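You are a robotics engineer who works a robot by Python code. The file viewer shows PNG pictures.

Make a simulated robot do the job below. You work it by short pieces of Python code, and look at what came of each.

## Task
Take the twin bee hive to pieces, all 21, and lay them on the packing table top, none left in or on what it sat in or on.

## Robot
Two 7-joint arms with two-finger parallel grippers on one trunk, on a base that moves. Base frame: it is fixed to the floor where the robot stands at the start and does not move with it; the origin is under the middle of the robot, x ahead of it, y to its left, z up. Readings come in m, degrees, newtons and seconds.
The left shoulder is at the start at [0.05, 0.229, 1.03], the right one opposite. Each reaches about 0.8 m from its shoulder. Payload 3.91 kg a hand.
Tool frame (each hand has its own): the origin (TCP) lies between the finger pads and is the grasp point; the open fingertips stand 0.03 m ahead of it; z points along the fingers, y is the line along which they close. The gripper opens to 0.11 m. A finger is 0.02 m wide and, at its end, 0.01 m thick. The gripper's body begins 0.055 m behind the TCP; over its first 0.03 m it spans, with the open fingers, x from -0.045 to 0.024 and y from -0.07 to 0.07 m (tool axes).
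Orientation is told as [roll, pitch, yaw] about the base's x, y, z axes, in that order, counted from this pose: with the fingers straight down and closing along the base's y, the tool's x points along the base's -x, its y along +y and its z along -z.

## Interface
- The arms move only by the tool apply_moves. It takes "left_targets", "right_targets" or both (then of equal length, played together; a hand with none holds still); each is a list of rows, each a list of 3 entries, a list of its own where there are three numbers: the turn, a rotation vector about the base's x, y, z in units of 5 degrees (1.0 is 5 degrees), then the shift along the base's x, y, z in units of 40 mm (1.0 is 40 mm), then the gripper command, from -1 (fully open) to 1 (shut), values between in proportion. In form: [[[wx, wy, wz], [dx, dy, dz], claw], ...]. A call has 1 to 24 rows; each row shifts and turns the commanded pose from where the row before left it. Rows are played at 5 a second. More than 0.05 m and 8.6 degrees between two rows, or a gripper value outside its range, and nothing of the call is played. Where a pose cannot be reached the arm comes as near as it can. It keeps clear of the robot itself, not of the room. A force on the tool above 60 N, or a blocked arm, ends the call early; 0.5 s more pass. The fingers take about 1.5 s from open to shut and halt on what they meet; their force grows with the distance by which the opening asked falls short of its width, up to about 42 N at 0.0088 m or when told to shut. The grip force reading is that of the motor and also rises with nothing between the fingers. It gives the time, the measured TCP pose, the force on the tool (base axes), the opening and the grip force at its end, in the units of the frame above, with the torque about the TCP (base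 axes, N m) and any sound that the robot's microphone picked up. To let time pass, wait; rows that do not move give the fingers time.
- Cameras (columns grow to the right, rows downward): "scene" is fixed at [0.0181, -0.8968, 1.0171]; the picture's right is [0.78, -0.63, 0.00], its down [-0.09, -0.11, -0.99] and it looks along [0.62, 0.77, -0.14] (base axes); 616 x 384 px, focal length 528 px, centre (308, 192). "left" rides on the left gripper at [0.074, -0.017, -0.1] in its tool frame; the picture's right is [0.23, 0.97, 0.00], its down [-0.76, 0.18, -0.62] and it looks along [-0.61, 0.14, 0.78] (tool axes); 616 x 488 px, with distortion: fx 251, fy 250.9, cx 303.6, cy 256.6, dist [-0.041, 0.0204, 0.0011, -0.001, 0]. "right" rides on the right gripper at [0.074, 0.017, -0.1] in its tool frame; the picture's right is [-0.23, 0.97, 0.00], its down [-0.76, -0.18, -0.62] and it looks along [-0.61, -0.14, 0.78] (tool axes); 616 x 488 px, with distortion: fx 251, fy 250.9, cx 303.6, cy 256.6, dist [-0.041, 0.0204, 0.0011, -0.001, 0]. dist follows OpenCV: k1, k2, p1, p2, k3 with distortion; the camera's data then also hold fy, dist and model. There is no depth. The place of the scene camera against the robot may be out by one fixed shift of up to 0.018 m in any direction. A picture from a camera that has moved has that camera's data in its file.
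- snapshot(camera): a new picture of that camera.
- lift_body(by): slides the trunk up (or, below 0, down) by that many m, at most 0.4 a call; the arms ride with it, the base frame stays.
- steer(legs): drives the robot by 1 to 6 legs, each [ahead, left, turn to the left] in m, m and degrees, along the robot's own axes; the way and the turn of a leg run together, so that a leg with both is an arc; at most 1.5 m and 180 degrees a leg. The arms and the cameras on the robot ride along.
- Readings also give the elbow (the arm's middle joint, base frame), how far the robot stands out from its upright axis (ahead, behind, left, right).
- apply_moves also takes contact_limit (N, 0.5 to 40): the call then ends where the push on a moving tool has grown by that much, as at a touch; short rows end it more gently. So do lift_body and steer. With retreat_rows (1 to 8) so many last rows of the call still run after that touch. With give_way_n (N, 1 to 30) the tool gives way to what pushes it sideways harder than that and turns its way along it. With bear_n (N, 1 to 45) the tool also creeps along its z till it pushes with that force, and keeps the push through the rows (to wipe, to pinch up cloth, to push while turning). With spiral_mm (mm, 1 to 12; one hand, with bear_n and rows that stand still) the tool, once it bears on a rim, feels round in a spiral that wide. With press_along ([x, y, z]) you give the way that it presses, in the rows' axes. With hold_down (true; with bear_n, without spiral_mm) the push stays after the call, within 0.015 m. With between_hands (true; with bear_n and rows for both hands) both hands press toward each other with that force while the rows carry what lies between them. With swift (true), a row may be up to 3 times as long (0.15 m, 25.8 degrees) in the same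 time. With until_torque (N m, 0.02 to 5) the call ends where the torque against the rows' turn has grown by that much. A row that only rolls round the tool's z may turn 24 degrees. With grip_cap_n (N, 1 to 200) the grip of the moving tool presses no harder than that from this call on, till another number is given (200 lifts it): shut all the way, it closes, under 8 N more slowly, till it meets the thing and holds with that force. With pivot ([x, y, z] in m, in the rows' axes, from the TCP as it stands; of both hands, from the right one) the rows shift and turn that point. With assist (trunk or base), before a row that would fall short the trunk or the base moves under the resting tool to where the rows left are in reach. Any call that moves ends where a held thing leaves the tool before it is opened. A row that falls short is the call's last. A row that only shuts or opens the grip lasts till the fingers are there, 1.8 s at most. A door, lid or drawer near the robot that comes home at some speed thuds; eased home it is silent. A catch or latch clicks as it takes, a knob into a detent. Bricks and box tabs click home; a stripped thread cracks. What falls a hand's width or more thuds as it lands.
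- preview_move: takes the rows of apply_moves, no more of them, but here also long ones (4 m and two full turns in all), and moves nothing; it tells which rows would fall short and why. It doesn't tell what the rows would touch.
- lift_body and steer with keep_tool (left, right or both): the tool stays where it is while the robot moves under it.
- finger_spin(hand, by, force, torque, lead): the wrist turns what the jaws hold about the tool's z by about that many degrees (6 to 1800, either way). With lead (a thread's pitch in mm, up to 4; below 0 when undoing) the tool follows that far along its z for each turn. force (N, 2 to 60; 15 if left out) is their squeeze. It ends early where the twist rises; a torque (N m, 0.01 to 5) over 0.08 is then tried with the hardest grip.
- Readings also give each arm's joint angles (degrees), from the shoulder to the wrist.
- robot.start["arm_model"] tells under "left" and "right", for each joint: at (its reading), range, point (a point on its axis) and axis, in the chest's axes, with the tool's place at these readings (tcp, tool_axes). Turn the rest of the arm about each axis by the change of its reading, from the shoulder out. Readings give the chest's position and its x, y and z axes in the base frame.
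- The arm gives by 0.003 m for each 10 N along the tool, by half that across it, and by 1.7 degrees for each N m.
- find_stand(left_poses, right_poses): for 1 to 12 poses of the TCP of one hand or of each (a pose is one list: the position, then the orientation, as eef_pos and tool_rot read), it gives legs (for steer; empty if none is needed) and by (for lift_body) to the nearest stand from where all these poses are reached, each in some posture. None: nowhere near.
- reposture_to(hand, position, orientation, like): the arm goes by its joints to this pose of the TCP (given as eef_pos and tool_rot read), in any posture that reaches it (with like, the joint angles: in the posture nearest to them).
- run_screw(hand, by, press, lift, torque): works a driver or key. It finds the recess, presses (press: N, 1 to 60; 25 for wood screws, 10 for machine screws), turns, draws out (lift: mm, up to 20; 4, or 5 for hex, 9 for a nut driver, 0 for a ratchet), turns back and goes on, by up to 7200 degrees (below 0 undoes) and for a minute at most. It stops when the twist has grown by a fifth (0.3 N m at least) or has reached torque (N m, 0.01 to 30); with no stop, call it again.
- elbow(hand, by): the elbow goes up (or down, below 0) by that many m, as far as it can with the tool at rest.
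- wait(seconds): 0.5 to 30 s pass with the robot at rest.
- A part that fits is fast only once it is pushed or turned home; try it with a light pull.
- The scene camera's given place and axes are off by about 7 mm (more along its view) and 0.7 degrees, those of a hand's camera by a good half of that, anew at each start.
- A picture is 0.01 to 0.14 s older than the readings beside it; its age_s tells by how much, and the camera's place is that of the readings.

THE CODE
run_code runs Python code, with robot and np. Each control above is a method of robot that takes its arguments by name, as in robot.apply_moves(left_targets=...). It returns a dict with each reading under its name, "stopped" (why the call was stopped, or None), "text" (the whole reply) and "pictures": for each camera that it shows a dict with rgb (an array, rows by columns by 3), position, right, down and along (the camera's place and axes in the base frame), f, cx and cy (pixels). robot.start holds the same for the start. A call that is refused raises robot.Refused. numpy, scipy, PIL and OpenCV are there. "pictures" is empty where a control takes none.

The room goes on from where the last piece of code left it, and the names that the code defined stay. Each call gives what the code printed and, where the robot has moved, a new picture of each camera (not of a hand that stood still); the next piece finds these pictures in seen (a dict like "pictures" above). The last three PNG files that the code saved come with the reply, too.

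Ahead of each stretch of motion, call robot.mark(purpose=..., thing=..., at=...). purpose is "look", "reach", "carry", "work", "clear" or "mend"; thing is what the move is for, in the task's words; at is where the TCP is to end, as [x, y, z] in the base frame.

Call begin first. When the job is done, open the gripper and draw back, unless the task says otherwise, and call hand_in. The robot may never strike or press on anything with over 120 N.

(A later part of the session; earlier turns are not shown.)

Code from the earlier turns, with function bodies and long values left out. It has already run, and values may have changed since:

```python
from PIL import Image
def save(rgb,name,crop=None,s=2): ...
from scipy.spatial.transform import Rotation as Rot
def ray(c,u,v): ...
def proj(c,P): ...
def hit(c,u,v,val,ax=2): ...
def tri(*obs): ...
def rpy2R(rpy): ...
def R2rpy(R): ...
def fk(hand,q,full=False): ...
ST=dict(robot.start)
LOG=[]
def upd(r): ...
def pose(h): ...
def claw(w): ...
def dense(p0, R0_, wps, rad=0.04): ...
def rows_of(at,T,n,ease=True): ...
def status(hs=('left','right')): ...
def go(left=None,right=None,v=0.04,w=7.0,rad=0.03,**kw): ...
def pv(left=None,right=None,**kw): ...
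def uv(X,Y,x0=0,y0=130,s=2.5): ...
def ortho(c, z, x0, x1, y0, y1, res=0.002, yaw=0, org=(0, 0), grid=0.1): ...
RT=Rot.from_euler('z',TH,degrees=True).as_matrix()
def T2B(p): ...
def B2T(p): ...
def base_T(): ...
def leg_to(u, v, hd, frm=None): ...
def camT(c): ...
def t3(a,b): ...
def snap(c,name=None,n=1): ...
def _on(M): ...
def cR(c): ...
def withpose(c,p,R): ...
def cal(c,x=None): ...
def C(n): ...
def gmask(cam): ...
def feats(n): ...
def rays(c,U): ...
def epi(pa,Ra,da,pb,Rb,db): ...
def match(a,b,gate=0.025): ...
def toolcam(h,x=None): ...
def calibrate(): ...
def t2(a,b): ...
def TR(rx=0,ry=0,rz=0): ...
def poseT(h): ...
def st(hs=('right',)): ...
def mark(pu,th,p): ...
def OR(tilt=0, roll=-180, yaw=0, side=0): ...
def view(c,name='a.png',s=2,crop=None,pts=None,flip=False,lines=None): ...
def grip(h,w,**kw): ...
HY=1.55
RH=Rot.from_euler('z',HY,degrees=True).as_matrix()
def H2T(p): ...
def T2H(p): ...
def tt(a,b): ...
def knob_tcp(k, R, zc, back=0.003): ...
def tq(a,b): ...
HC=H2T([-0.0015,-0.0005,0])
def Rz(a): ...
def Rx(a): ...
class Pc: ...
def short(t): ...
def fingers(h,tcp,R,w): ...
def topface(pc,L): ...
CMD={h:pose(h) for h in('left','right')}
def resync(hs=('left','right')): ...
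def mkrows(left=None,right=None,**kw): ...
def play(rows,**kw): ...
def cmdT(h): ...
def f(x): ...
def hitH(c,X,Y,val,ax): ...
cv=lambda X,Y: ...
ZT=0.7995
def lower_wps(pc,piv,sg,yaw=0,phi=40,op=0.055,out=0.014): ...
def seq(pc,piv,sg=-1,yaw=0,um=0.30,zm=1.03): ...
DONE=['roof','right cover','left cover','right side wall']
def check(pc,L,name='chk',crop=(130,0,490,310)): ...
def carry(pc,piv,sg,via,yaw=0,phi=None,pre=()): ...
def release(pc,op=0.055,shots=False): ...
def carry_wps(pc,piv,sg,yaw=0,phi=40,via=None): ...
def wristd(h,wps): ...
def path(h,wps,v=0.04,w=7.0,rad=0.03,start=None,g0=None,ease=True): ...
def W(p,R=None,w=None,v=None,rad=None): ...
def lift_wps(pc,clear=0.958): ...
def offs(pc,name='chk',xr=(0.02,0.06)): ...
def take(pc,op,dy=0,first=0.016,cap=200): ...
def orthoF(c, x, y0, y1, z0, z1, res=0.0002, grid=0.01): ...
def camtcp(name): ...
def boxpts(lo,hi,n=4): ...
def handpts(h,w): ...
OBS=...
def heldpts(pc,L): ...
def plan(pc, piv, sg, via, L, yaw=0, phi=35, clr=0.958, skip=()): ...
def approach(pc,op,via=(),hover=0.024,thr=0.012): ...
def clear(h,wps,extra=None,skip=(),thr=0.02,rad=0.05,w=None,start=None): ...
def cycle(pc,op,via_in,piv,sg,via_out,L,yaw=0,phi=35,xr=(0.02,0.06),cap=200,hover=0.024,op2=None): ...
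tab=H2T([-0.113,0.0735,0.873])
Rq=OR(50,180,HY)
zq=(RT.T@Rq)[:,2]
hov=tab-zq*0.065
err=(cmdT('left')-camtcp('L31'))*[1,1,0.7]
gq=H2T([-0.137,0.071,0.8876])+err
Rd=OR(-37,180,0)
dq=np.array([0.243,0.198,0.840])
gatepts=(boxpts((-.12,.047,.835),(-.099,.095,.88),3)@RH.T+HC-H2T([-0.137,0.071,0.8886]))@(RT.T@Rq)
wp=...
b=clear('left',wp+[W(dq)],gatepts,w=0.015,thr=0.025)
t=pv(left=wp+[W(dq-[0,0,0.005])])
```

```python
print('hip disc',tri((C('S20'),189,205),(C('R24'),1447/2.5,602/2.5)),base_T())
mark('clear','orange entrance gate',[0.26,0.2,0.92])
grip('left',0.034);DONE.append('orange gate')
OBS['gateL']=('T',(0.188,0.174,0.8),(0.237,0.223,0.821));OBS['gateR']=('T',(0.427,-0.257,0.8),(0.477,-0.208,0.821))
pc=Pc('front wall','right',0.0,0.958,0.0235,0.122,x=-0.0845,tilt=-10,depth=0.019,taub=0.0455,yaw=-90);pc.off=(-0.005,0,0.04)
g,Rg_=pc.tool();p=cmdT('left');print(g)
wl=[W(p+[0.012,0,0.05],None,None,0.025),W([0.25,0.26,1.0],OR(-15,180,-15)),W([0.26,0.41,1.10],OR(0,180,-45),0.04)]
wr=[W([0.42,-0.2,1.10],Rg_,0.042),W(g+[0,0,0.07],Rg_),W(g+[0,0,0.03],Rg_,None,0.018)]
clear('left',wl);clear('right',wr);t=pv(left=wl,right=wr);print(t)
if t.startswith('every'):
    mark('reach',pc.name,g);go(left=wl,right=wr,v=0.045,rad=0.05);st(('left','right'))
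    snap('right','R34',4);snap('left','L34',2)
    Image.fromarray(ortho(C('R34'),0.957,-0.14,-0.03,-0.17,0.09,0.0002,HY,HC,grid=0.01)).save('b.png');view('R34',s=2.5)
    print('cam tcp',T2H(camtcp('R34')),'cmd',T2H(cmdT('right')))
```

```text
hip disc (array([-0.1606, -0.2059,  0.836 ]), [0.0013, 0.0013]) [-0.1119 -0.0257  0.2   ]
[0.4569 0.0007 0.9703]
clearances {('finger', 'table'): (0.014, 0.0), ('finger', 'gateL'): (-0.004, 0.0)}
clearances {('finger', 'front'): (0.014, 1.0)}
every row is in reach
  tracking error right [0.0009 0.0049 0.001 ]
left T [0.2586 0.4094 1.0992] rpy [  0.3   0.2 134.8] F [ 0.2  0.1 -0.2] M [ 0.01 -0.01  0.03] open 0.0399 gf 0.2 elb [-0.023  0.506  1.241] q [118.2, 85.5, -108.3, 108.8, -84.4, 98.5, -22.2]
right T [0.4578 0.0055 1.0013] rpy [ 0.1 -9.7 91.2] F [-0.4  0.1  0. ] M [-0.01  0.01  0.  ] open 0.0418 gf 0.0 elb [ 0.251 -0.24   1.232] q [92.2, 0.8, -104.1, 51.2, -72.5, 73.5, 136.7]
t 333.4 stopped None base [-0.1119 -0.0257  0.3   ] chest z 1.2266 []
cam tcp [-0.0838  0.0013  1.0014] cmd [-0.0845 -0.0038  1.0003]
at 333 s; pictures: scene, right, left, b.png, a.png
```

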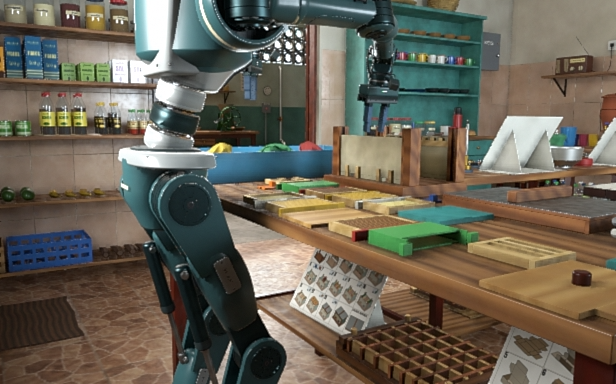

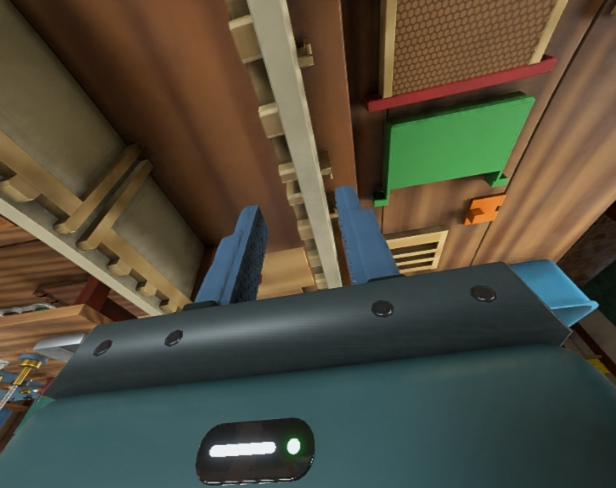

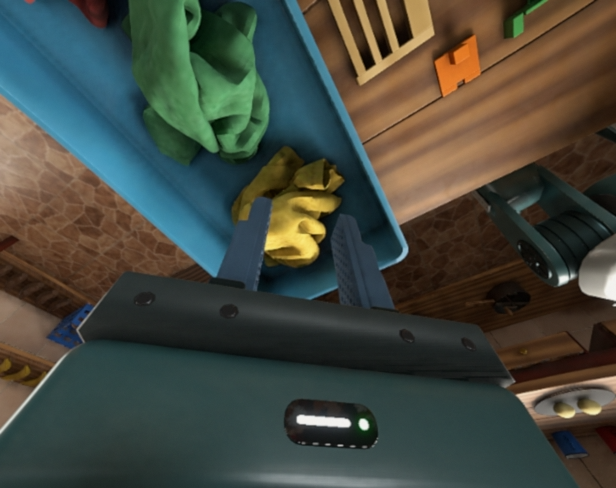

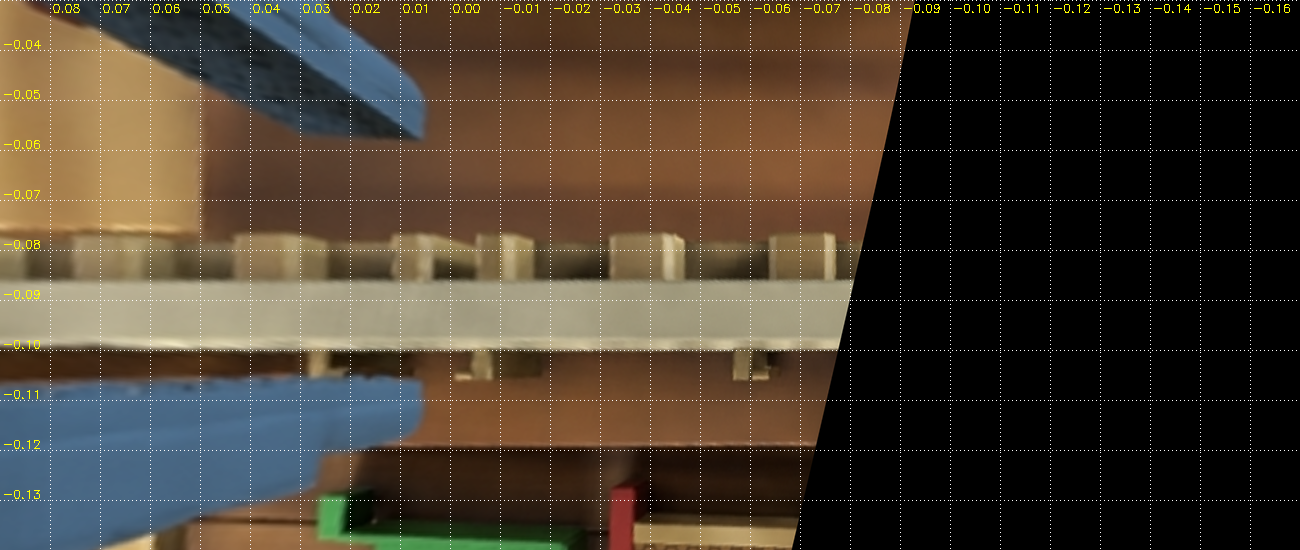

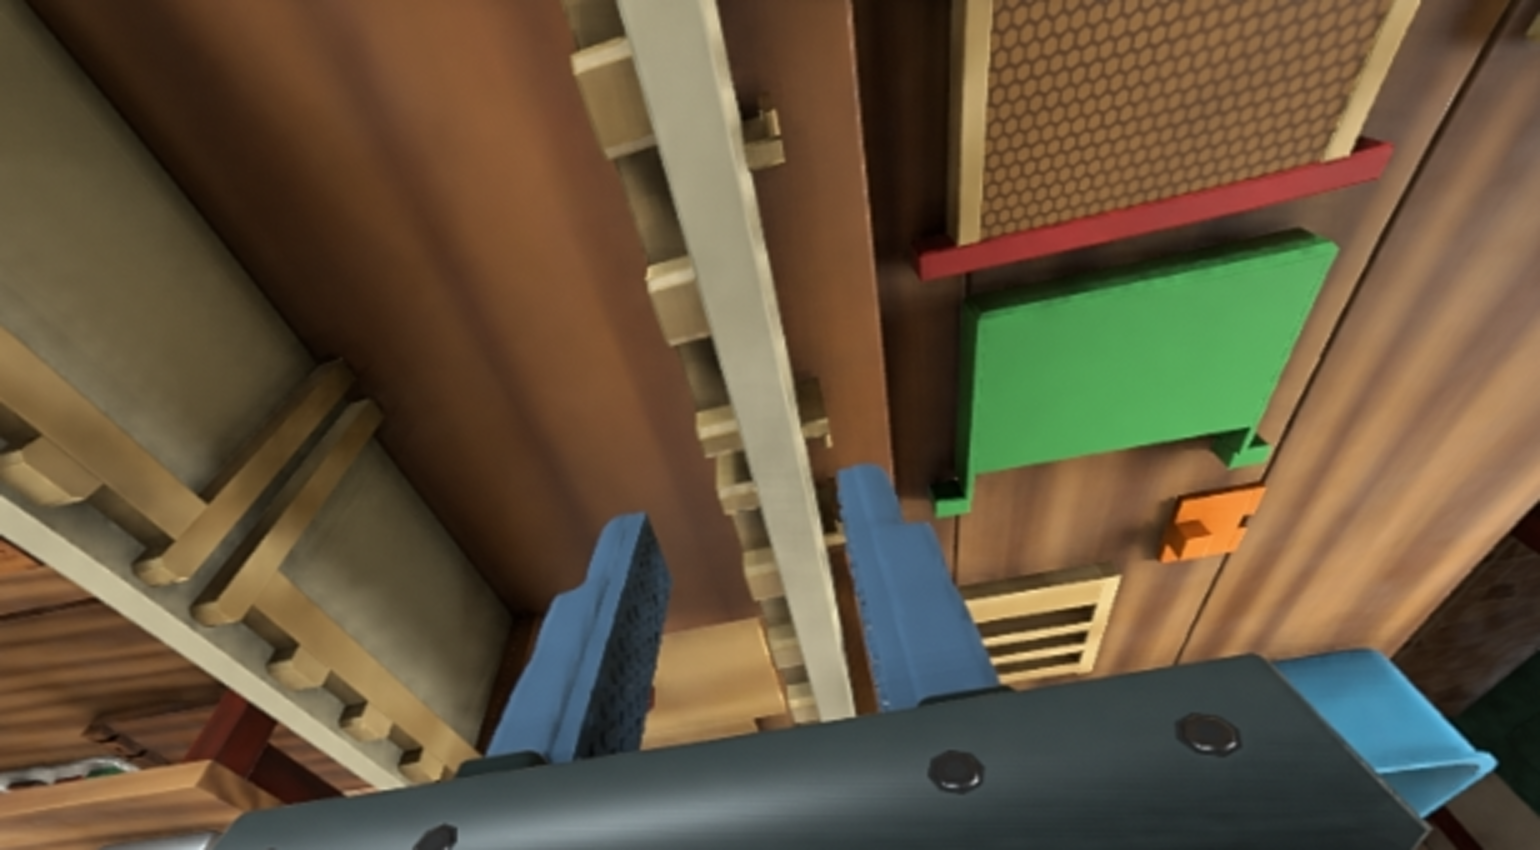

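```python
err=cmdT('right')-camtcp('R34');print(err)
CMD['right']=(T2B(camtcp('R34')*0.5+0.5*poseT('right')[0]),CMD['right'][1])
pc=Pc('front wall','right',-0.0005,0.958,0.022,0.122,x=-0.0875,tilt=-10,depth=0.019,taub=0.044,yaw=-90);pc.off=(-0.005,0,0.04)
OBS.pop('front');OBS['far row']=('T',(0.217,-0.325,0.8),(0.398,0.021,0.818))
piv=(0.408,-0.632)
ok,via=plan(pc,piv,1,[([0.40,-0.2,0.0],0.1),([0.33,-0.56,1.04],0.8)],0.292,-90,38,clr=0.975)
```

```text
[-0.0005 -0.0051 -0.0011]
clearances {('held', 'table'): (0.01, 1.0), ('held', 'roof'): (0.006, 1.0), ('held', 'shirts'): (-0.008, 1.0), ('held', 'sideL'): (0.018, 1.0)}
clearances {('finger', 'table'): (0.003, 0.73), ('finger', 'ladderR'): (0.006, 0.85)}
wrist (np.float64(0.384), np.float64(0.573))
every row is in reach
at 333 s; pictures: scene
```

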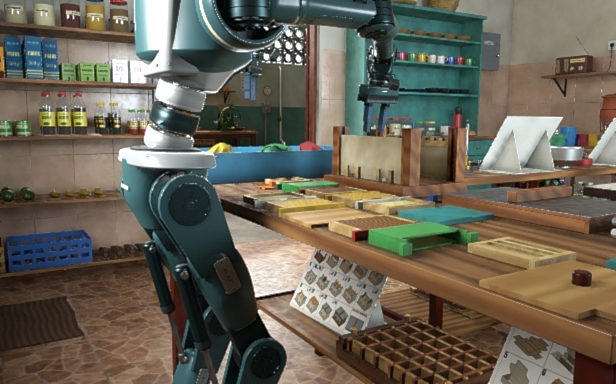

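```python
for n,pxs in(('R17',[(222,68),(292,72)]),('R15',[(210,68),(250,72)])):
    for z in(ZT,ZT+0.012): print(n,z,[hit(C(n),*q,z).round(3) for q in pxs])
_lw=lower_wps
def lower_wps(pc,piv,sg,yaw=0,phi=40,op=0.055,out=None): return _lw(pc,piv,sg,yaw,phi,op,getattr(pc,'out',0.014))
pc.out=0.010;piv=(0.396,-0.628)
ok,via=plan(pc,piv,1,[([0.40,-0.2,0.0],0.1),([0.32,-0.56,1.04],0.8)],0.292,-90,40,clr=0.975)
```

```text
R17 0.7995 [array([ 0.421, -0.807,  0.8  ]), array([ 0.425, -0.877,  0.8  ])]
R17 0.8115 [array([ 0.415, -0.799,  0.812]), array([ 0.419, -0.864,  0.812])]
R15 0.7995 [array([ 0.425, -0.849,  0.8  ]), array([ 0.425, -0.884,  0.8  ])]
R15 0.8115 [array([ 0.419, -0.841,  0.812]), array([ 0.42 , -0.874,  0.812])]
clearances {('held', 'table'): (0.01, 1.0), ('held', 'roof'): (0.017, 1.0), ('held', 'shirts'): (0.003, 1.0), ('held', 'sideL'): (0.012, 0.97)}
clearances {('finger', 'table'): (0.003, 0.73), ('finger', 'ladderR'): (0.001, 0.82)}
wrist (np.float64(0.382), np.float64(0.573))
every row is in reach
at 333 s; pictures: scene
```

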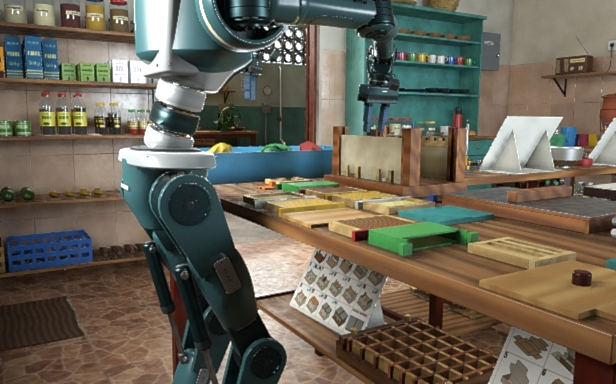

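```python
def lower_wps(pc,piv,sg,yaw=0,phi=40,op=0.055,out=None):
    L,end=_lw(pc,piv,sg,yaw,phi,op,getattr(pc,'out',0.014));dz=np.array([0,0,getattr(pc,'hadd',0)])
    return [(x[0]+dz,)+tuple(x[1:]) for x in L],end+dz
pc.hadd=0.003;piv=(0.399,-0.629)
ok,via=plan(pc,piv,1,[([0.40,-0.2,0.0],0.1),([0.32,-0.56,1.04],0.8)],0.292,-92,39,clr=0.975)
g,Rg_=pc.tool();go(right=[W(g+[0,0,0.022],Rg_,0.036)],v=0.01)
if ok and take(pc,0.034,0):
    pre,z=lift_wps(pc,0.975);go(right=pre[:1],v=0.014);st()
    snap('scene','S35',3);view('S35','c.png',6,(290,40,490,210));snap('right','R35',2)
    c=C('S35');p,_=poseT('right');top=p-pc.R@pc.g
    print(proj(c,[top+pc.R@np.array([s*0.146,-0.011,-h_]) for s in(-1,1) for h_ in(0,0.122)])*6-[290*6,240])
```

```text
clearances {('held', 'table'): (0.01, 1.0), ('held', 'roof'): (0.009, 0.96), ('held', 'shirts'): (0.003, 1.0), ('held', 'sideL'): (0.014, 1.0)}
clearances {('finger', 'table'): (0.006, 0.66), ('finger', 'ladderR'): (0.004, 0.81)}
wrist (np.float64(0.379), np.float64(0.573))
every row is in reach
right T [ 0.4535 -0.004   0.9703] rpy [ 0.1 -9.7 91.2] F [0.4 0.3 0.1] M [0.01 0.   0.  ] open 0.0346 gf 0.0 elb [ 0.252 -0.247  1.221] q [89.6, 2.2, -105.4, 53.1, -74.1, 70.3, 137.1]
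t 335.9 stopped None base [-0.1119 -0.0257  0.2   ] chest z 1.2266 []
right T [ 0.4551 -0.0024  0.971 ] rpy [-0.  -9.7 91.3] F [ 2.1 -0.   0.3] M [0.   0.07 0.05] open 0.0219 gf 42.1 elb [ 0.252 -0.247  1.221] q [89.6, 2.2, -105.4, 53.0, -74.1, 70.3, 137.0]
t 336.4 stopped None base [-0.1119 -0.0257  0.3   ] chest z 1.2266 []
right T [ 0.4543 -0.0028  0.9838] rpy [-0.  -9.5 91.5] F [ 3.1 -1.1 -5.1] M [-0.13 -0.08  0.15] open 0.0218 gf 41.3 elb [ 0.251 -0.249  1.228] q [91.0, 2.4, -105.0, 53.7, -73.8, 71.5, 137.4]
t 337.7 stopped None base [-0.1119 -0.0257  0.2   ] chest z 1.2266 []
right T [0.4542 0.0001 1.1413] rpy [ 0.2 -9.6 91.3] F [ 0.2 -0.2 -1.9] M [-0.01 -0.02  0.02] open 0.0218 gf 41.9 elb [ 0.243 -0.243  1.304] q [104.8, 1.5, -98.1, 50.1, -67.1, 86.8, 137.1]
t 340.1 stopped None base [-0.112  -0.0257  0.2   ] chest z 1.2266 []
[[306.7195 234.4582]
 [303.4835 477.8922]
 [708.8388 190.0366]
 [700.3343 477.2262]]
at 340 s; pictures: scene, right, c.png
```

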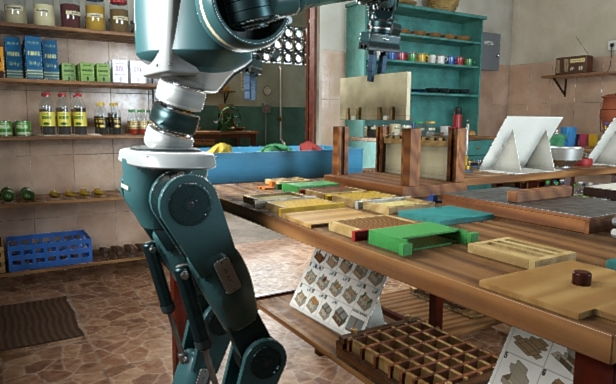

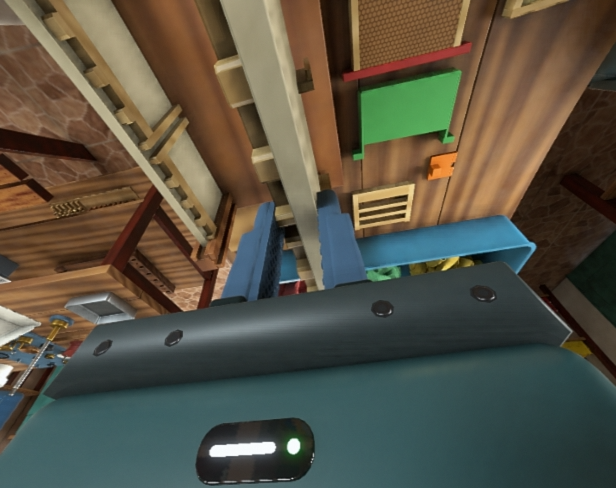

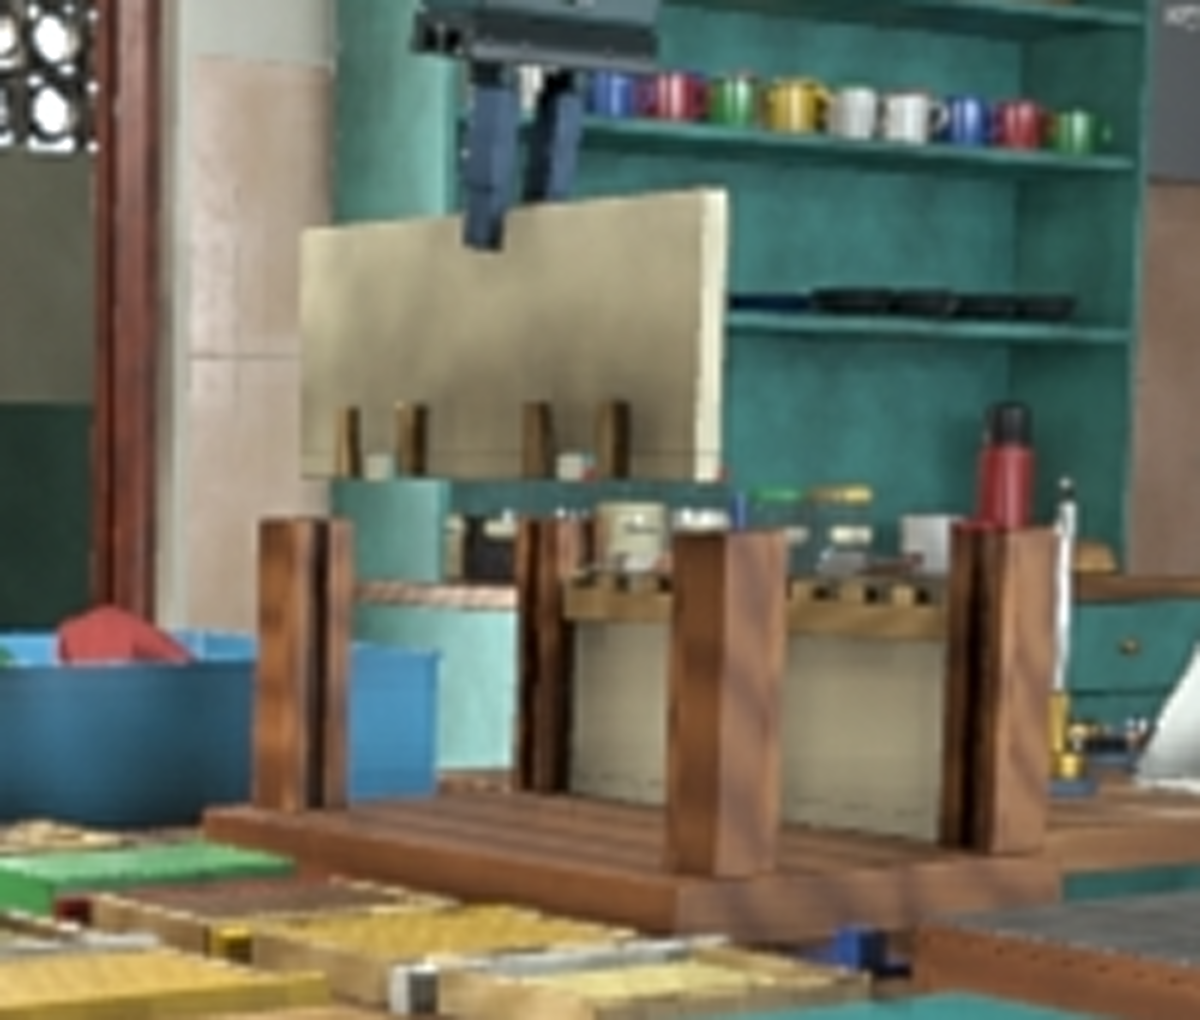

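```python
piv=(0.399,-0.631);z=cmdT('right')[2]
if carry(pc,piv,1,[([0.40,-0.2,z+0.01],0.1),([0.32,-0.56,1.04],0.8)],yaw=-92,phi=39):
    snap('right','R36',2);view('R36',s=2.5);view(snap('scene'),'c.png',4,(400,120,616,290))
```

```text
right T [ 0.3061 -0.6321  0.9026] rpy [-51.1  -6.2  95.4] F [-0.1 -0.1 -1.2] M [-0.06 -0.01  0.03] open 0.0218 gf 42.3 elb [-0.052 -0.566  1.211] q [106.1, 92.0, -147.9, 76.7, 6.6, 22.5, -6.6]
t 344.6 stopped None base [-0.1119 -0.0257  0.2   ] chest z 1.2296 []
at 345 s; pictures: scene, right, a.png, c.png
```

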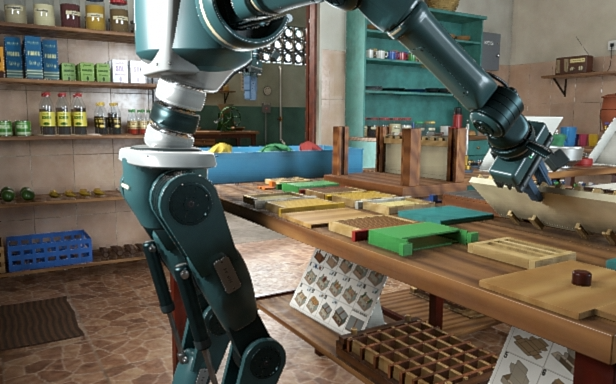

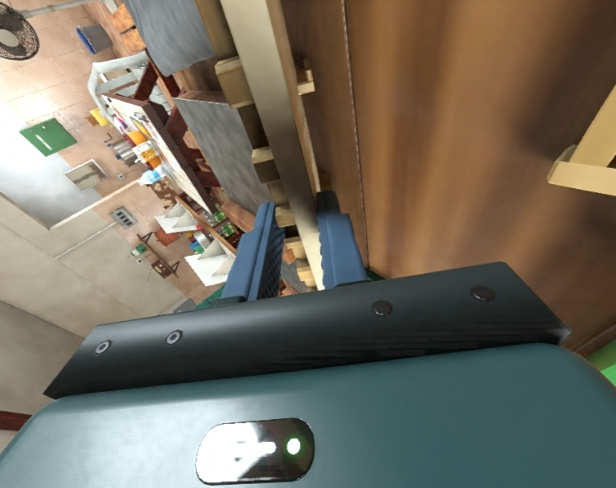

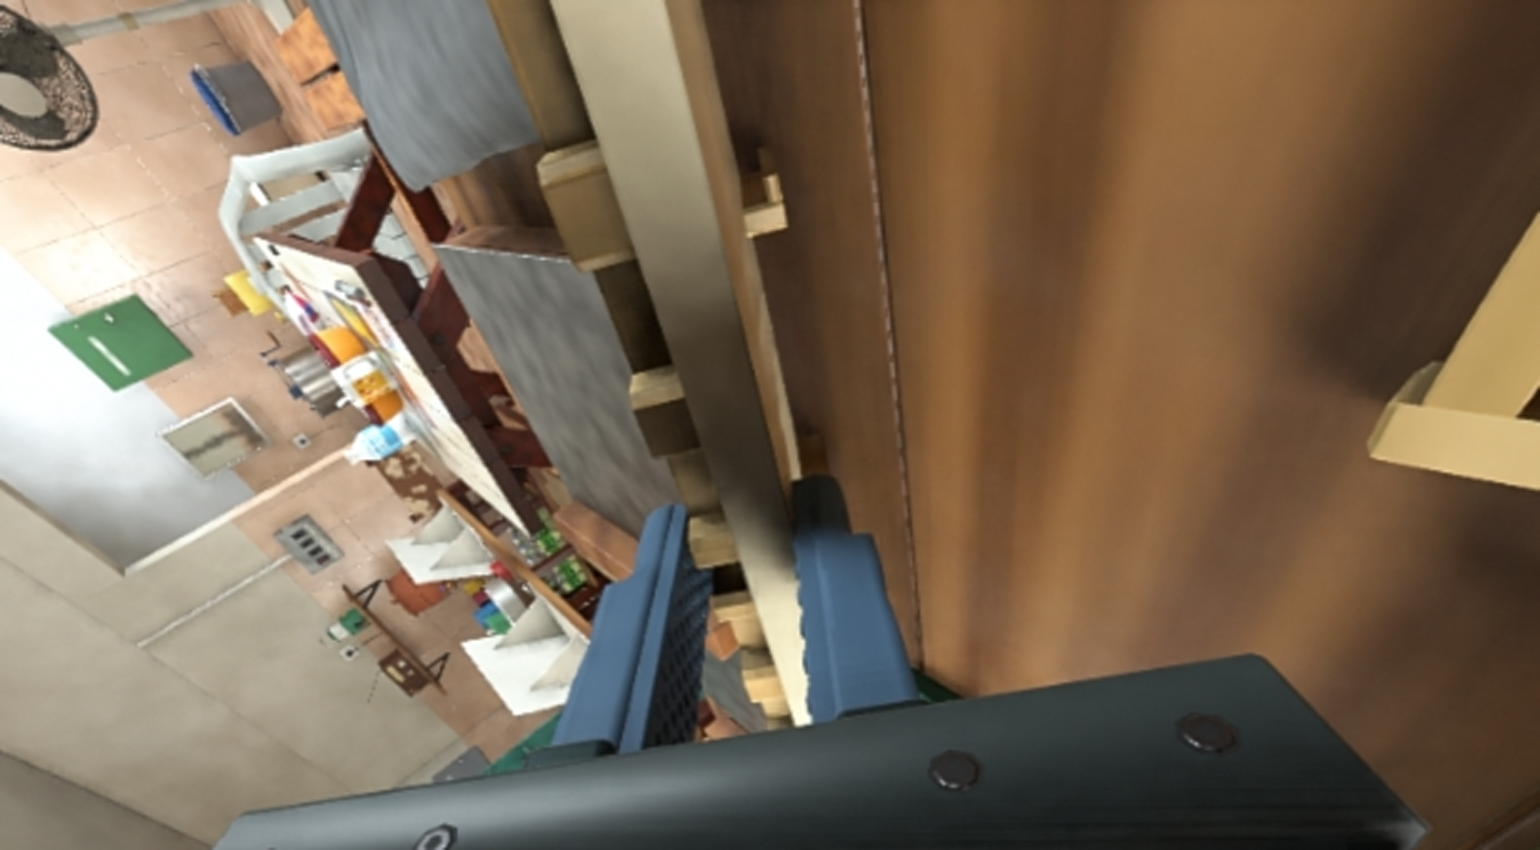

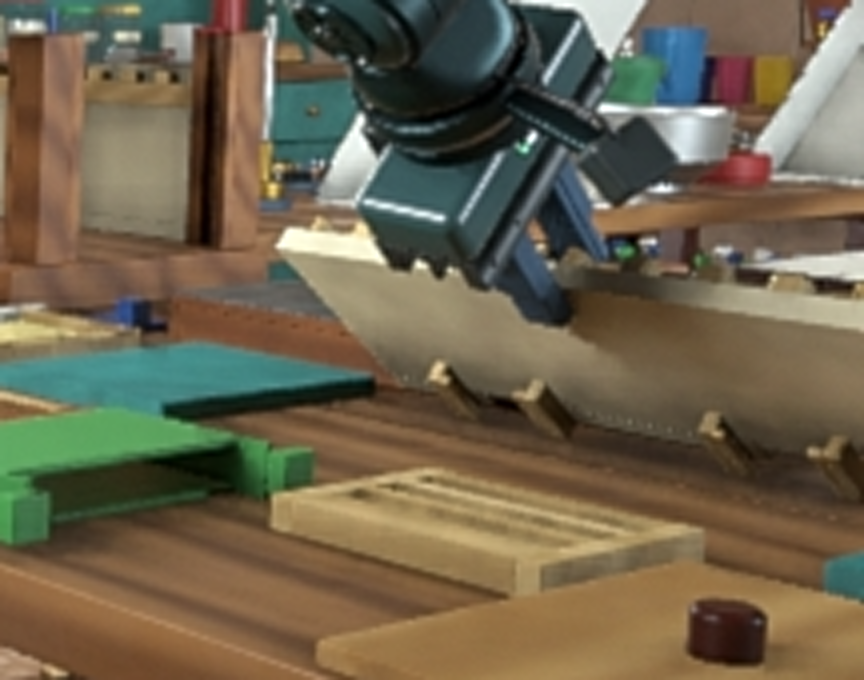

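```python
import inspect
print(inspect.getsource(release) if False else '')
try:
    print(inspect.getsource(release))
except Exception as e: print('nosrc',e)
print(poseT('right')[0], poseT('left')[0])
print(pc.__dict__)
print(list(OBS.keys()))
```

```text
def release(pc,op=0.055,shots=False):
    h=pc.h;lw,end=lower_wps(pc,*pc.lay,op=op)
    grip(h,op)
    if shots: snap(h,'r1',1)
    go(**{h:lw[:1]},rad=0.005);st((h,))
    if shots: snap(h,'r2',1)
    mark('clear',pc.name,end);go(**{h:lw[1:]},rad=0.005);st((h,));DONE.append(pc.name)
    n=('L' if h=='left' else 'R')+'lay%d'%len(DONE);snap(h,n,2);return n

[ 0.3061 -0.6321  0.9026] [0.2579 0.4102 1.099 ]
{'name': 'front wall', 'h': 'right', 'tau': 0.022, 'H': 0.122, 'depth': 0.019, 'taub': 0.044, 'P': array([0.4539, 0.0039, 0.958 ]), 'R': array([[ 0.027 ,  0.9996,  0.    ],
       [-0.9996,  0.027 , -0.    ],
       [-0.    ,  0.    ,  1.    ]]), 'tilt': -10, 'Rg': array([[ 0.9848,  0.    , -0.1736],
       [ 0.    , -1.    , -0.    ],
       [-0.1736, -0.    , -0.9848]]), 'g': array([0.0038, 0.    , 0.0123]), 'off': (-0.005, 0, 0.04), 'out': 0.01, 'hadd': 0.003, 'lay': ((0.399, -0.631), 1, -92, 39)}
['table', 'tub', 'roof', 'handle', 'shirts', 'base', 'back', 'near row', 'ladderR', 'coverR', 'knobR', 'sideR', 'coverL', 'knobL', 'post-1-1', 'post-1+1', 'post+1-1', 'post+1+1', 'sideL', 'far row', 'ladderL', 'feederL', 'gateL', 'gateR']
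at 345 s; pictures: none, as the robot has not moved
```

```python
n=release(pc,op=0.06)
print(LOG[-1][-600:])
view(n,'a.png',s=1.6)
```

```text
right T [ 0.2768 -0.6319  0.857 ] rpy [-51.2  -6.2  95.4] F [-0.9 -0.6 -2.5] M [0.01 0.02 0.  ] open 0.0599 gf 0.6 elb [-0.028 -0.563  1.212] q [90.2, 86.8, -147.8, 73.6, 42.2, 28.7, -36.7]
t 347.1 stopped None base [-0.1119 -0.0257  0.2   ] chest z 1.2296 []
right T [ 0.2545 -0.6313  0.8905] rpy [-51.2  -6.3  95.6] F [-0.  -0.5  0. ] M [ 0.   -0.01  0.  ] open 0.0595 gf 0.1 elb [-0.086 -0.565  1.22 ] q [85.8, 98.1, -131.8, 81.7, 14.6, 23.6, -18.1]
t 348.4 stopped None base [-0.1119 -0.0257  0.3   ] chest z 1.2313 []
]
right_tool_rot: [-51.2, -6.3, 88.2]
right_wrist_force: [-0.1, -0.5, 0.0]
right_torque: [0.0, -0.01, 0.0]
right_opening: 0.0595
right_finger_force: 0.1
right_joint angles: [85.8, 98.1, -131.8, 81.7, 14.6, 23.6, -18.1]
right_elbow: [0.5058, -0.3326, 1.2203]
right joints allow a turn about the tool's z of: [200.0, -170.0]
trunk travel left (down, up): [-0.448, 0.055]
robot x, y, heading: [0.5497, 0.2059, -7.1]
stands out: [0.461, 0.295, 0.595, 0.72]
chest position: [0.5519, 0.2023, 1.2313]
chest axes: [[0.9924, -0.1227, -0.0001], [0.1227, 0.9924, 0.0001], [0.0001, -0.0001, 1.0]]
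stops so far: 1
at 348 s; pictures: scene, right, a.png
```

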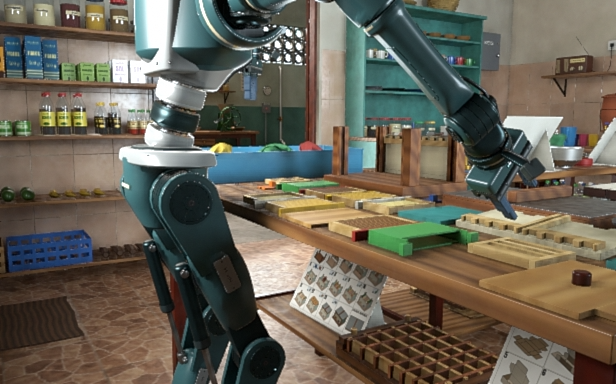

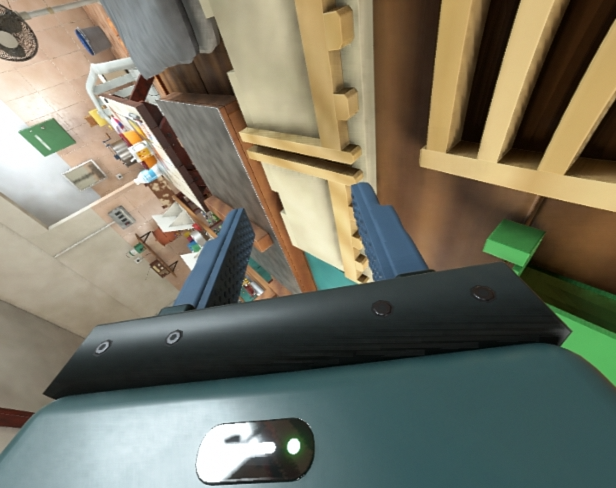

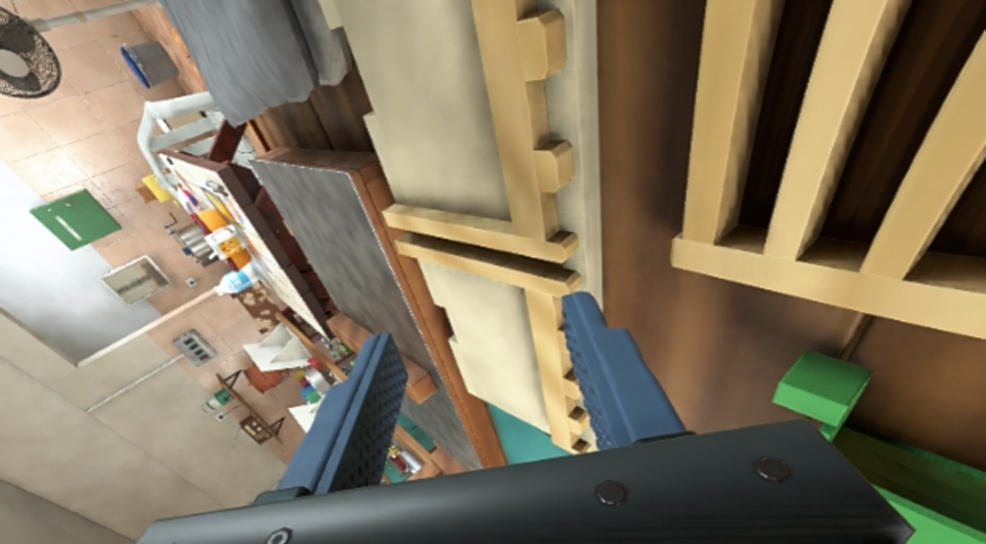

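```python
c=C(n)
im1=ortho(c,ZT,0.15,0.55,-0.85,-0.35,res=0.0008,grid=0.05)
im2=ortho(c,ZT+0.02,0.15,0.55,-0.85,-0.35,res=0.0008,grid=0.05)
Image.fromarray(np.hstack([im1,im2])).save('a.png')
snap('scene','S_fw',3)
view('S_fw','b.png',s=4,crop=(380,170,616,300))
print(c['position'])
```

```text
[ 0.1759 -0.712   0.9324]
at 348 s; pictures: a.png, b.png
```

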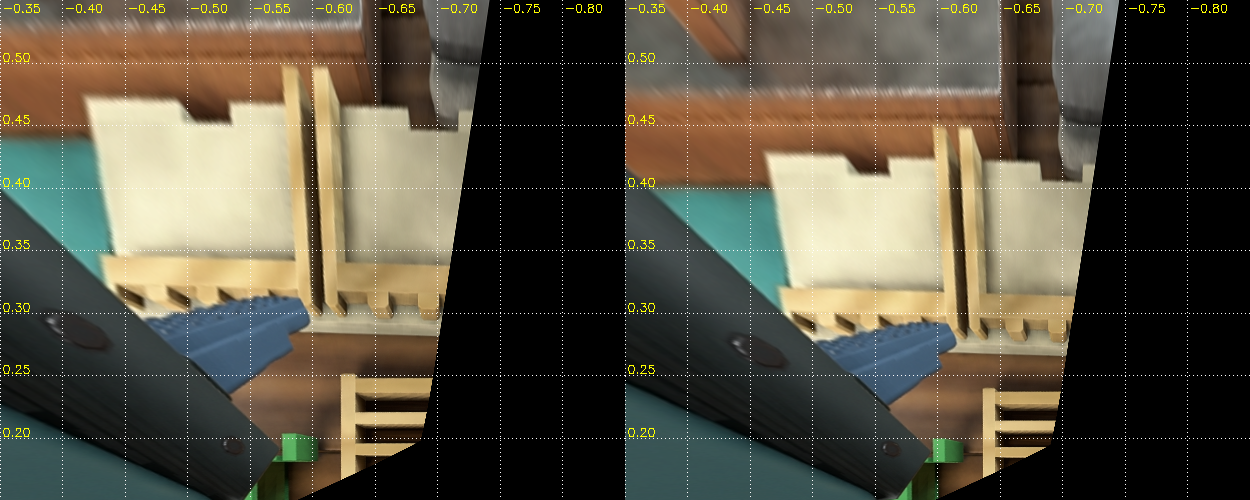

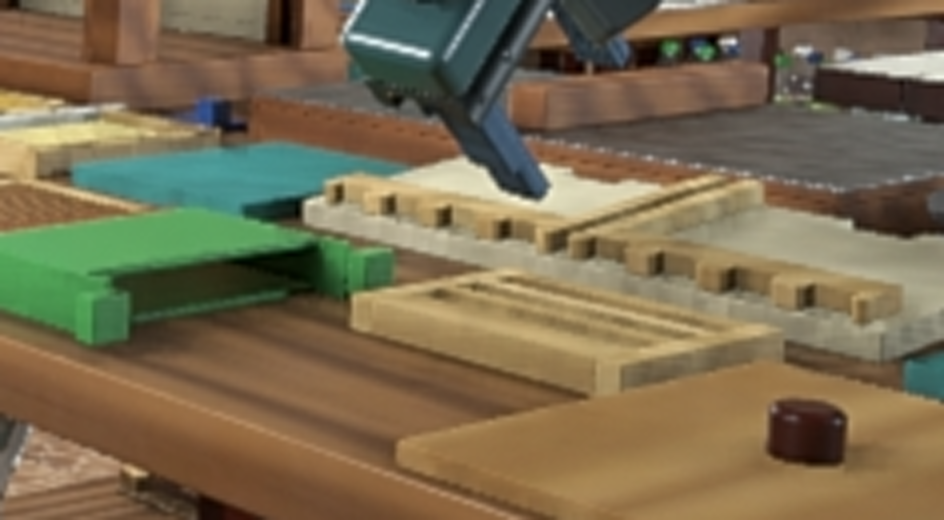

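```python
OBS['frontlaid']=('T',(0.275,-0.78,0.8),(0.425,-0.48,0.845))
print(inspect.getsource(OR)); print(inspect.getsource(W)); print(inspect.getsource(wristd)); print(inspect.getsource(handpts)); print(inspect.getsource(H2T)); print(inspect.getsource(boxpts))
st(('left','right'))
def ribpose(t,zc=0.908,xf=0.083,y=0.0):
    # zc,xf: where the fingers' front-most corner is to be (hive frame)
    s,c_=np.sin(np.radians(t)),np.cos(np.radians(t))
    return H2T((xf-(0.03*s+0.01*c_),y,zc+(0.03*c_-0.01*s)))
for t in (45,50,55,60,65):
    p=ribpose(t);R=OR(t,180,HY)
    print(t,np.round(p,4),wristd('left',p,R),wristd('left',p+[0,0,0.17],R))
```

```text
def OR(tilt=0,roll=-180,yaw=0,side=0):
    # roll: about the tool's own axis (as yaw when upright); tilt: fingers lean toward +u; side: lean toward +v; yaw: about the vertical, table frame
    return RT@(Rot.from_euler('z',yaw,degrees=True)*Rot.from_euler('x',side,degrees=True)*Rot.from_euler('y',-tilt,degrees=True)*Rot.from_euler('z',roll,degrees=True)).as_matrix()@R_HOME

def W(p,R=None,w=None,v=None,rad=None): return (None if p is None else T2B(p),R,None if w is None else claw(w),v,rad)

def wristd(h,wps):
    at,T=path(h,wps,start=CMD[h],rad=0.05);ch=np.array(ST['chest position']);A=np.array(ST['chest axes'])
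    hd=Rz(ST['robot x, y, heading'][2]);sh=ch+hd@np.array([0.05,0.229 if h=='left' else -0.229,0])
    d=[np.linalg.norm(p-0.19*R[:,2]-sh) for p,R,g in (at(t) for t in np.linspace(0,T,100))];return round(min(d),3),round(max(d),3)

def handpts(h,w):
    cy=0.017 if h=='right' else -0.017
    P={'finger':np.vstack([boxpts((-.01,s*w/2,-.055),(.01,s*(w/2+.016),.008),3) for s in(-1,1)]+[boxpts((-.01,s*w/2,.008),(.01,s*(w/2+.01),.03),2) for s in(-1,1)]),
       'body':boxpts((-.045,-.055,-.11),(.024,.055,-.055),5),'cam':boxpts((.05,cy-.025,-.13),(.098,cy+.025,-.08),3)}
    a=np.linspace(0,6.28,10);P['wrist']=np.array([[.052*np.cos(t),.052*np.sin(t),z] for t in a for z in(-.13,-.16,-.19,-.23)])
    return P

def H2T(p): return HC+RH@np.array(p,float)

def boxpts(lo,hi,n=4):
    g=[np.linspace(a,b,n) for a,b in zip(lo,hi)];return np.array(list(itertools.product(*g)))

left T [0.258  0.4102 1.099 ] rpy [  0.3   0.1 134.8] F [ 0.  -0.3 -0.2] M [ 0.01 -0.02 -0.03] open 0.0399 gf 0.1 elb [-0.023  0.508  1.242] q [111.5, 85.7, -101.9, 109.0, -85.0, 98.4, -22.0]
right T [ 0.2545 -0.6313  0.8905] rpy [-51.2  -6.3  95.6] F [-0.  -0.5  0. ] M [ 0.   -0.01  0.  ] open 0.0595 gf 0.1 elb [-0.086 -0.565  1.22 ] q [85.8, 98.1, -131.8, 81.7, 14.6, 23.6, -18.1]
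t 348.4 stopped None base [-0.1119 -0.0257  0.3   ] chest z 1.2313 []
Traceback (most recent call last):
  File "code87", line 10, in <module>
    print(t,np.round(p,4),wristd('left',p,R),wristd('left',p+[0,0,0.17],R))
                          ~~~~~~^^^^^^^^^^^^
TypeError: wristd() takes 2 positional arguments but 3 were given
at 348 s; pictures: none, as the robot has not moved
```

```python
def tz(R): return (RT.T@R)[:,2]
for t in (45,50,55,60):
    p=ribpose(t);R=OR(t,180,HY)
    hov=p-0.05*tz(R)
    w1=[W((0.33,0.2,1.06),OR(t*0.5,180,-22),0.045),W(hov+[-0.05,0,0.04],R,0.045),W(hov,R,0.045),W(p,R,0.045),W(p+[0,0,0.165],R,0.02)]
    print(t,np.round(p,4),wristd('left',w1));print(pv(left=w1)[:700]);print()
```

```text
45 [0.596  0.0082 0.9221] (np.float64(0.328), np.float64(0.579))
every row is in reach

50 [0.5949 0.0082 0.9196] (np.float64(0.322), np.float64(0.573))
every row is in reach

55 [0.594  0.0082 0.917 ] (np.float64(0.315), np.float64(0.568))
every row is in reach

60 [0.5933 0.0082 0.9143] (np.float64(0.309), np.float64(0.566))
every row is in reach
at 348 s; pictures: scene
```

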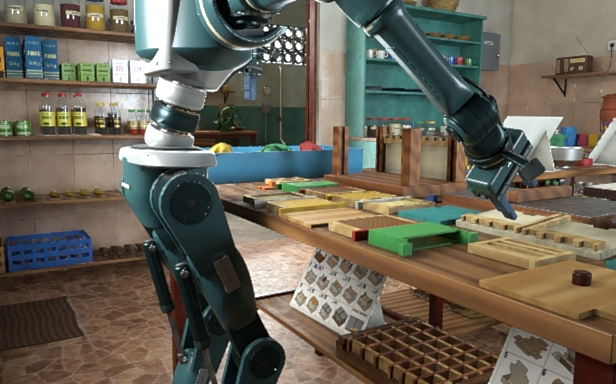

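```python
def bw_plan(t,zc=0.908,uc=0.103,vc=0.176):
    p=ribpose(t,zc);R=OR(t,180,HY);RTl=RT.T@R
    # wall points in the tool frame
    PH=np.vstack([boxpts((0.085,-0.146,0.835),(0.097,0.146,0.958),5),boxpts((0.075,-0.135,0.835),(0.085,0.135,0.95),3)])
    PT=np.array([H2T(x) for x in PH]);ext=(PT-p)@RTl
    cen=(H2T((0.097,0,0.8965))-p)@RTl   # middle of the outer face, tool frame
    Rf=OR(t-90,180,0);pf=np.array([uc,vc,ZT])-(RT.T@Rf)@cen
    return p,R,ext,cen,Rf,pf
for t in (50,55,60,65):
    p,R,ext,cen,Rf,pf=bw_plan(t);hov=p-0.05*tz(R)
    w1=[W((0.33,0.2,1.06),OR(t*0.5,180,-22),0.045),W(hov+[-0.05,0,0.04],R,0.045),W(hov,R,0.045),W(p,R,0.045)]
    w2=[W(p+[0,0,0.17],R,0.02),W((0.40,0.06,1.085),OR(t-35,180,0),0.02),W((0.22,0.15,0.99),OR(t-75,180,0),0.02),W(pf+[0,0,0.05],Rf,0.02),W(pf,Rf,0.02)]
    print(t,np.round(pf,4),wristd('left',w1+w2));print(pv(left=w1+w2)[:700])
    clear('left',w1,skip=('back',),thr=0.03)
    clear('left',w2,ext,skip=('back',),thr=0.03,start=(T2B(p),R,claw(0.02)),rad=0.02)
    print()
```

```text
50 [0.1261 0.176  0.8429] (np.float64(0.322), np.float64(0.573))
every row is in reach
clearances {('finger', 'post-1+1'): (0.014, 0.58)}
Traceback (most recent call last):
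  File "code89", line 15, in <module>
    clear('left',w2,ext,skip=('back',),thr=0.03,start=(T2B(p),R,claw(0.02)),rad=0.02)
    ~~~~~^^^^^^^^^^^^^^^^^^^^^^^^^^^^^^^^^^^^^^^^^^^^^^^^^^^^^^^^^^^^^^^^^^^^^^^^^^^^
  File "code65", line 10, in clear
    at,T=path(h,wps,start=start or CMD[h],rad=rad);best={}
         ~~~~^^^^^^^^^^^^^^^^^^^^^^^^^^^^^^^^^^^^^
  File "code46", line 3, in path
    p0,R0_=pose(h) if start is None else start
    ^^^^^^
ValueError: too many values to unpack (expected 2)
at 348 s; pictures: scene
```

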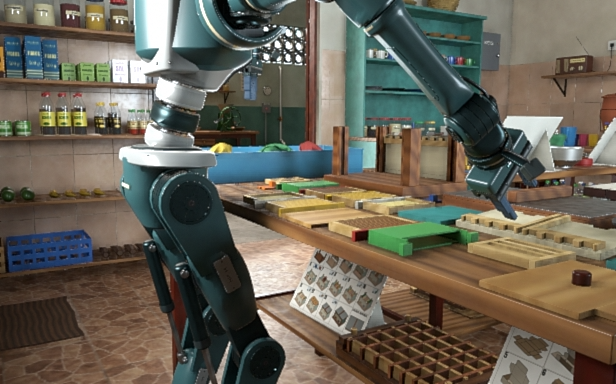

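```python
for t in (50,55,60,65):
    p,R,ext,cen,Rf,pf=bw_plan(t);hov=p-0.05*tz(R)
    w1=[W((0.33,0.13,1.06),OR(t*0.6,180,-15),0.045),W(hov+[-0.05,0,0.04],R,0.045),W(hov,R,0.045),W(p,R,0.045)]
    w2=[W(p+[0,0,0.17],R,0.02),W((0.40,0.06,1.085),OR(t-35,180,0),0.02),W((0.22,0.15,0.99),OR(t-75,180,0),0.02),W(pf+[0,0,0.05],Rf,0.02),W(pf,Rf,0.02)]
    print(t,np.round(pf,4),wristd('left',w1+w2));print(pv(left=w1+w2)[:700])
    clear('left',w1,skip=('back',),thr=0.04)
    clear('left',w2,ext,skip=('back',),thr=0.03,start=(T2B(p),R),rad=0.02,w=0.023)
    print()
```

```text
50 [0.1261 0.176  0.8429] (np.float64(0.302), np.float64(0.573))
every row is in reach
clearances {('finger', 'post-1+1'): (0.037, 0.61)}
clearances {('finger', 'table'): (0.014, 1.0), ('cam', 'ladderL'): (0.029, 1.0), ('cam', 'gateL'): (0.026, 1.0), ('held', 'table'): (0.0, 1.0), ('held', 'tub'): (0.028, 1.0), ('held', 'base'): (0.0, 0.0), ('held', 'near row'): (0.025, 1.0), ('held', 'post-1-1'): (0.028, 0.37), ('held', 'post-1+1'): (0.013, 0.39), ('held', 'post+1-1'): (-0.01, 0.16), ('held', 'post+1+1'): (-0.01, 0.16), ('held', 'gateL'): (0.023, 0.97)}

55 [0.1235 0.176  0.8438] (np.float64(0.294), np.float64(0.568))
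every row is in reach
clearances {('finger', 'post-1+1'): (0.037, 0.61)}
clearances {('finger', 'table'): (0.014, 1.0), ('held', 'table'): (-0.0, 1.0), ('held', 'tub'): (0.028, 1.0), ('held', 'base'): (0.0, 0.0), ('held', 'near row'): (0.025, 1.0), ('held', 'post-1-1'): (0.028, 0.37), ('held', 'post-1+1'): (0.014, 0.38), ('held', 'post+1-1'): (-0.01, 0.16), ('held', 'post+1+1'): (-0.01, 0.16), ('held', 'gateL'): (0.024, 1.0)}

60 [0.1208 0.176  0.8445] (np.float64(0.287), np.float64(0.566))
every row is in reach
clearances {('finger', 'post-1+1'): (0.036, 0.61)}
clearances {('finger', 'table'): (0.014, 1.0), ('held', 'table'): (-0.0, 1.0), ('held', 'tub'): (0.028, 1.0), ('held', 'base'): (0.0, 0.0), ('held', 'near row'): (0.025, 1.0), ('held', 'post-1-1'): (0.029, 0.37), ('held', 'post-1+1'): (0.015, 0.38), ('held', 'post+1-1'): (-0.01, 0.16), ('held', 'post+1+1'): (-0.01, 0.16), ('held', 'gateL'): (0.023, 0.97)}

65 [0.1181 0.176  0.8449] (np.float64(0.28), np.float64(0.565))
every row is in reach
clearances {('finger', 'post-1+1'): (0.035, 0.61)}
clearances {('finger', 'table'): (0.014, 1.0), ('held', 'table'): (-0.0, 1.0), ('held', 'tub'): (0.028, 1.0), ('held', 'base'): (0.0, 0.0), ('held', 'near row'): (0.025, 1.0), ('held', 'post-1+1'): (0.017, 0.39), ('held', 'post+1-1'): (-0.01, 0.16), ('held', 'post+1+1'): (-0.01, 0.16), ('held', 'gateL'): (0.024, 1.0)}
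at 348 s; pictures: scene
```

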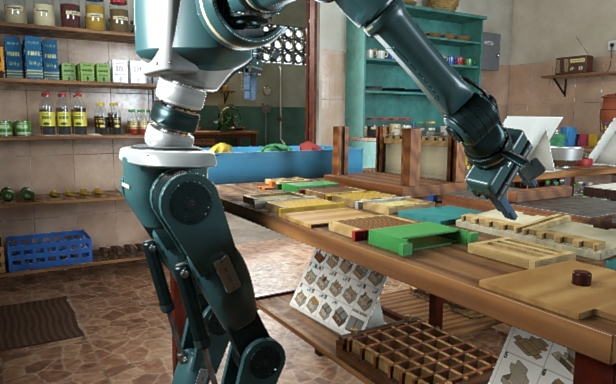

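```python
pr,Rr=cmdT('right') if isinstance(cmdT('right'),tuple) else (cmdT('right'),None)
print(pr)
Rcur=CMD['right'][1]
ax=RT@np.array([np.cos(np.radians(-92+90)),np.sin(np.radians(-92+90)),0])
for dv in (25,40):
    # turn the fingers back toward straight down
    z=Rcur[:,2];rv=np.cross(z,[0,0,-1]);rv=rv/np.linalg.norm(rv)*np.radians(dv)
    Rn=Rot.from_rotvec(rv).as_matrix()@Rcur
    wr=[W((0.25,-0.62,0.94),Rcur,0.06),W((0.25,-0.58,1.05),Rn,0.06)]
    print(dv,wristd('right',wr),pv(right=wr)[:400]);clear('right',wr,thr=0.04)
```

```text
[ 0.2551 -0.6298  0.8913]
25 (np.float64(0.406), np.float64(0.487)) every row is in reach
clearances {('finger', 'ladderR'): (0.029, 0.0), ('finger', 'frontlaid'): (0.015, 0.0)}
40 (np.float64(0.421), np.float64(0.487)) every row is in reach
clearances {('finger', 'ladderR'): (0.029, 0.0), ('finger', 'frontlaid'): (0.015, 0.0)}
at 348 s; pictures: scene
```

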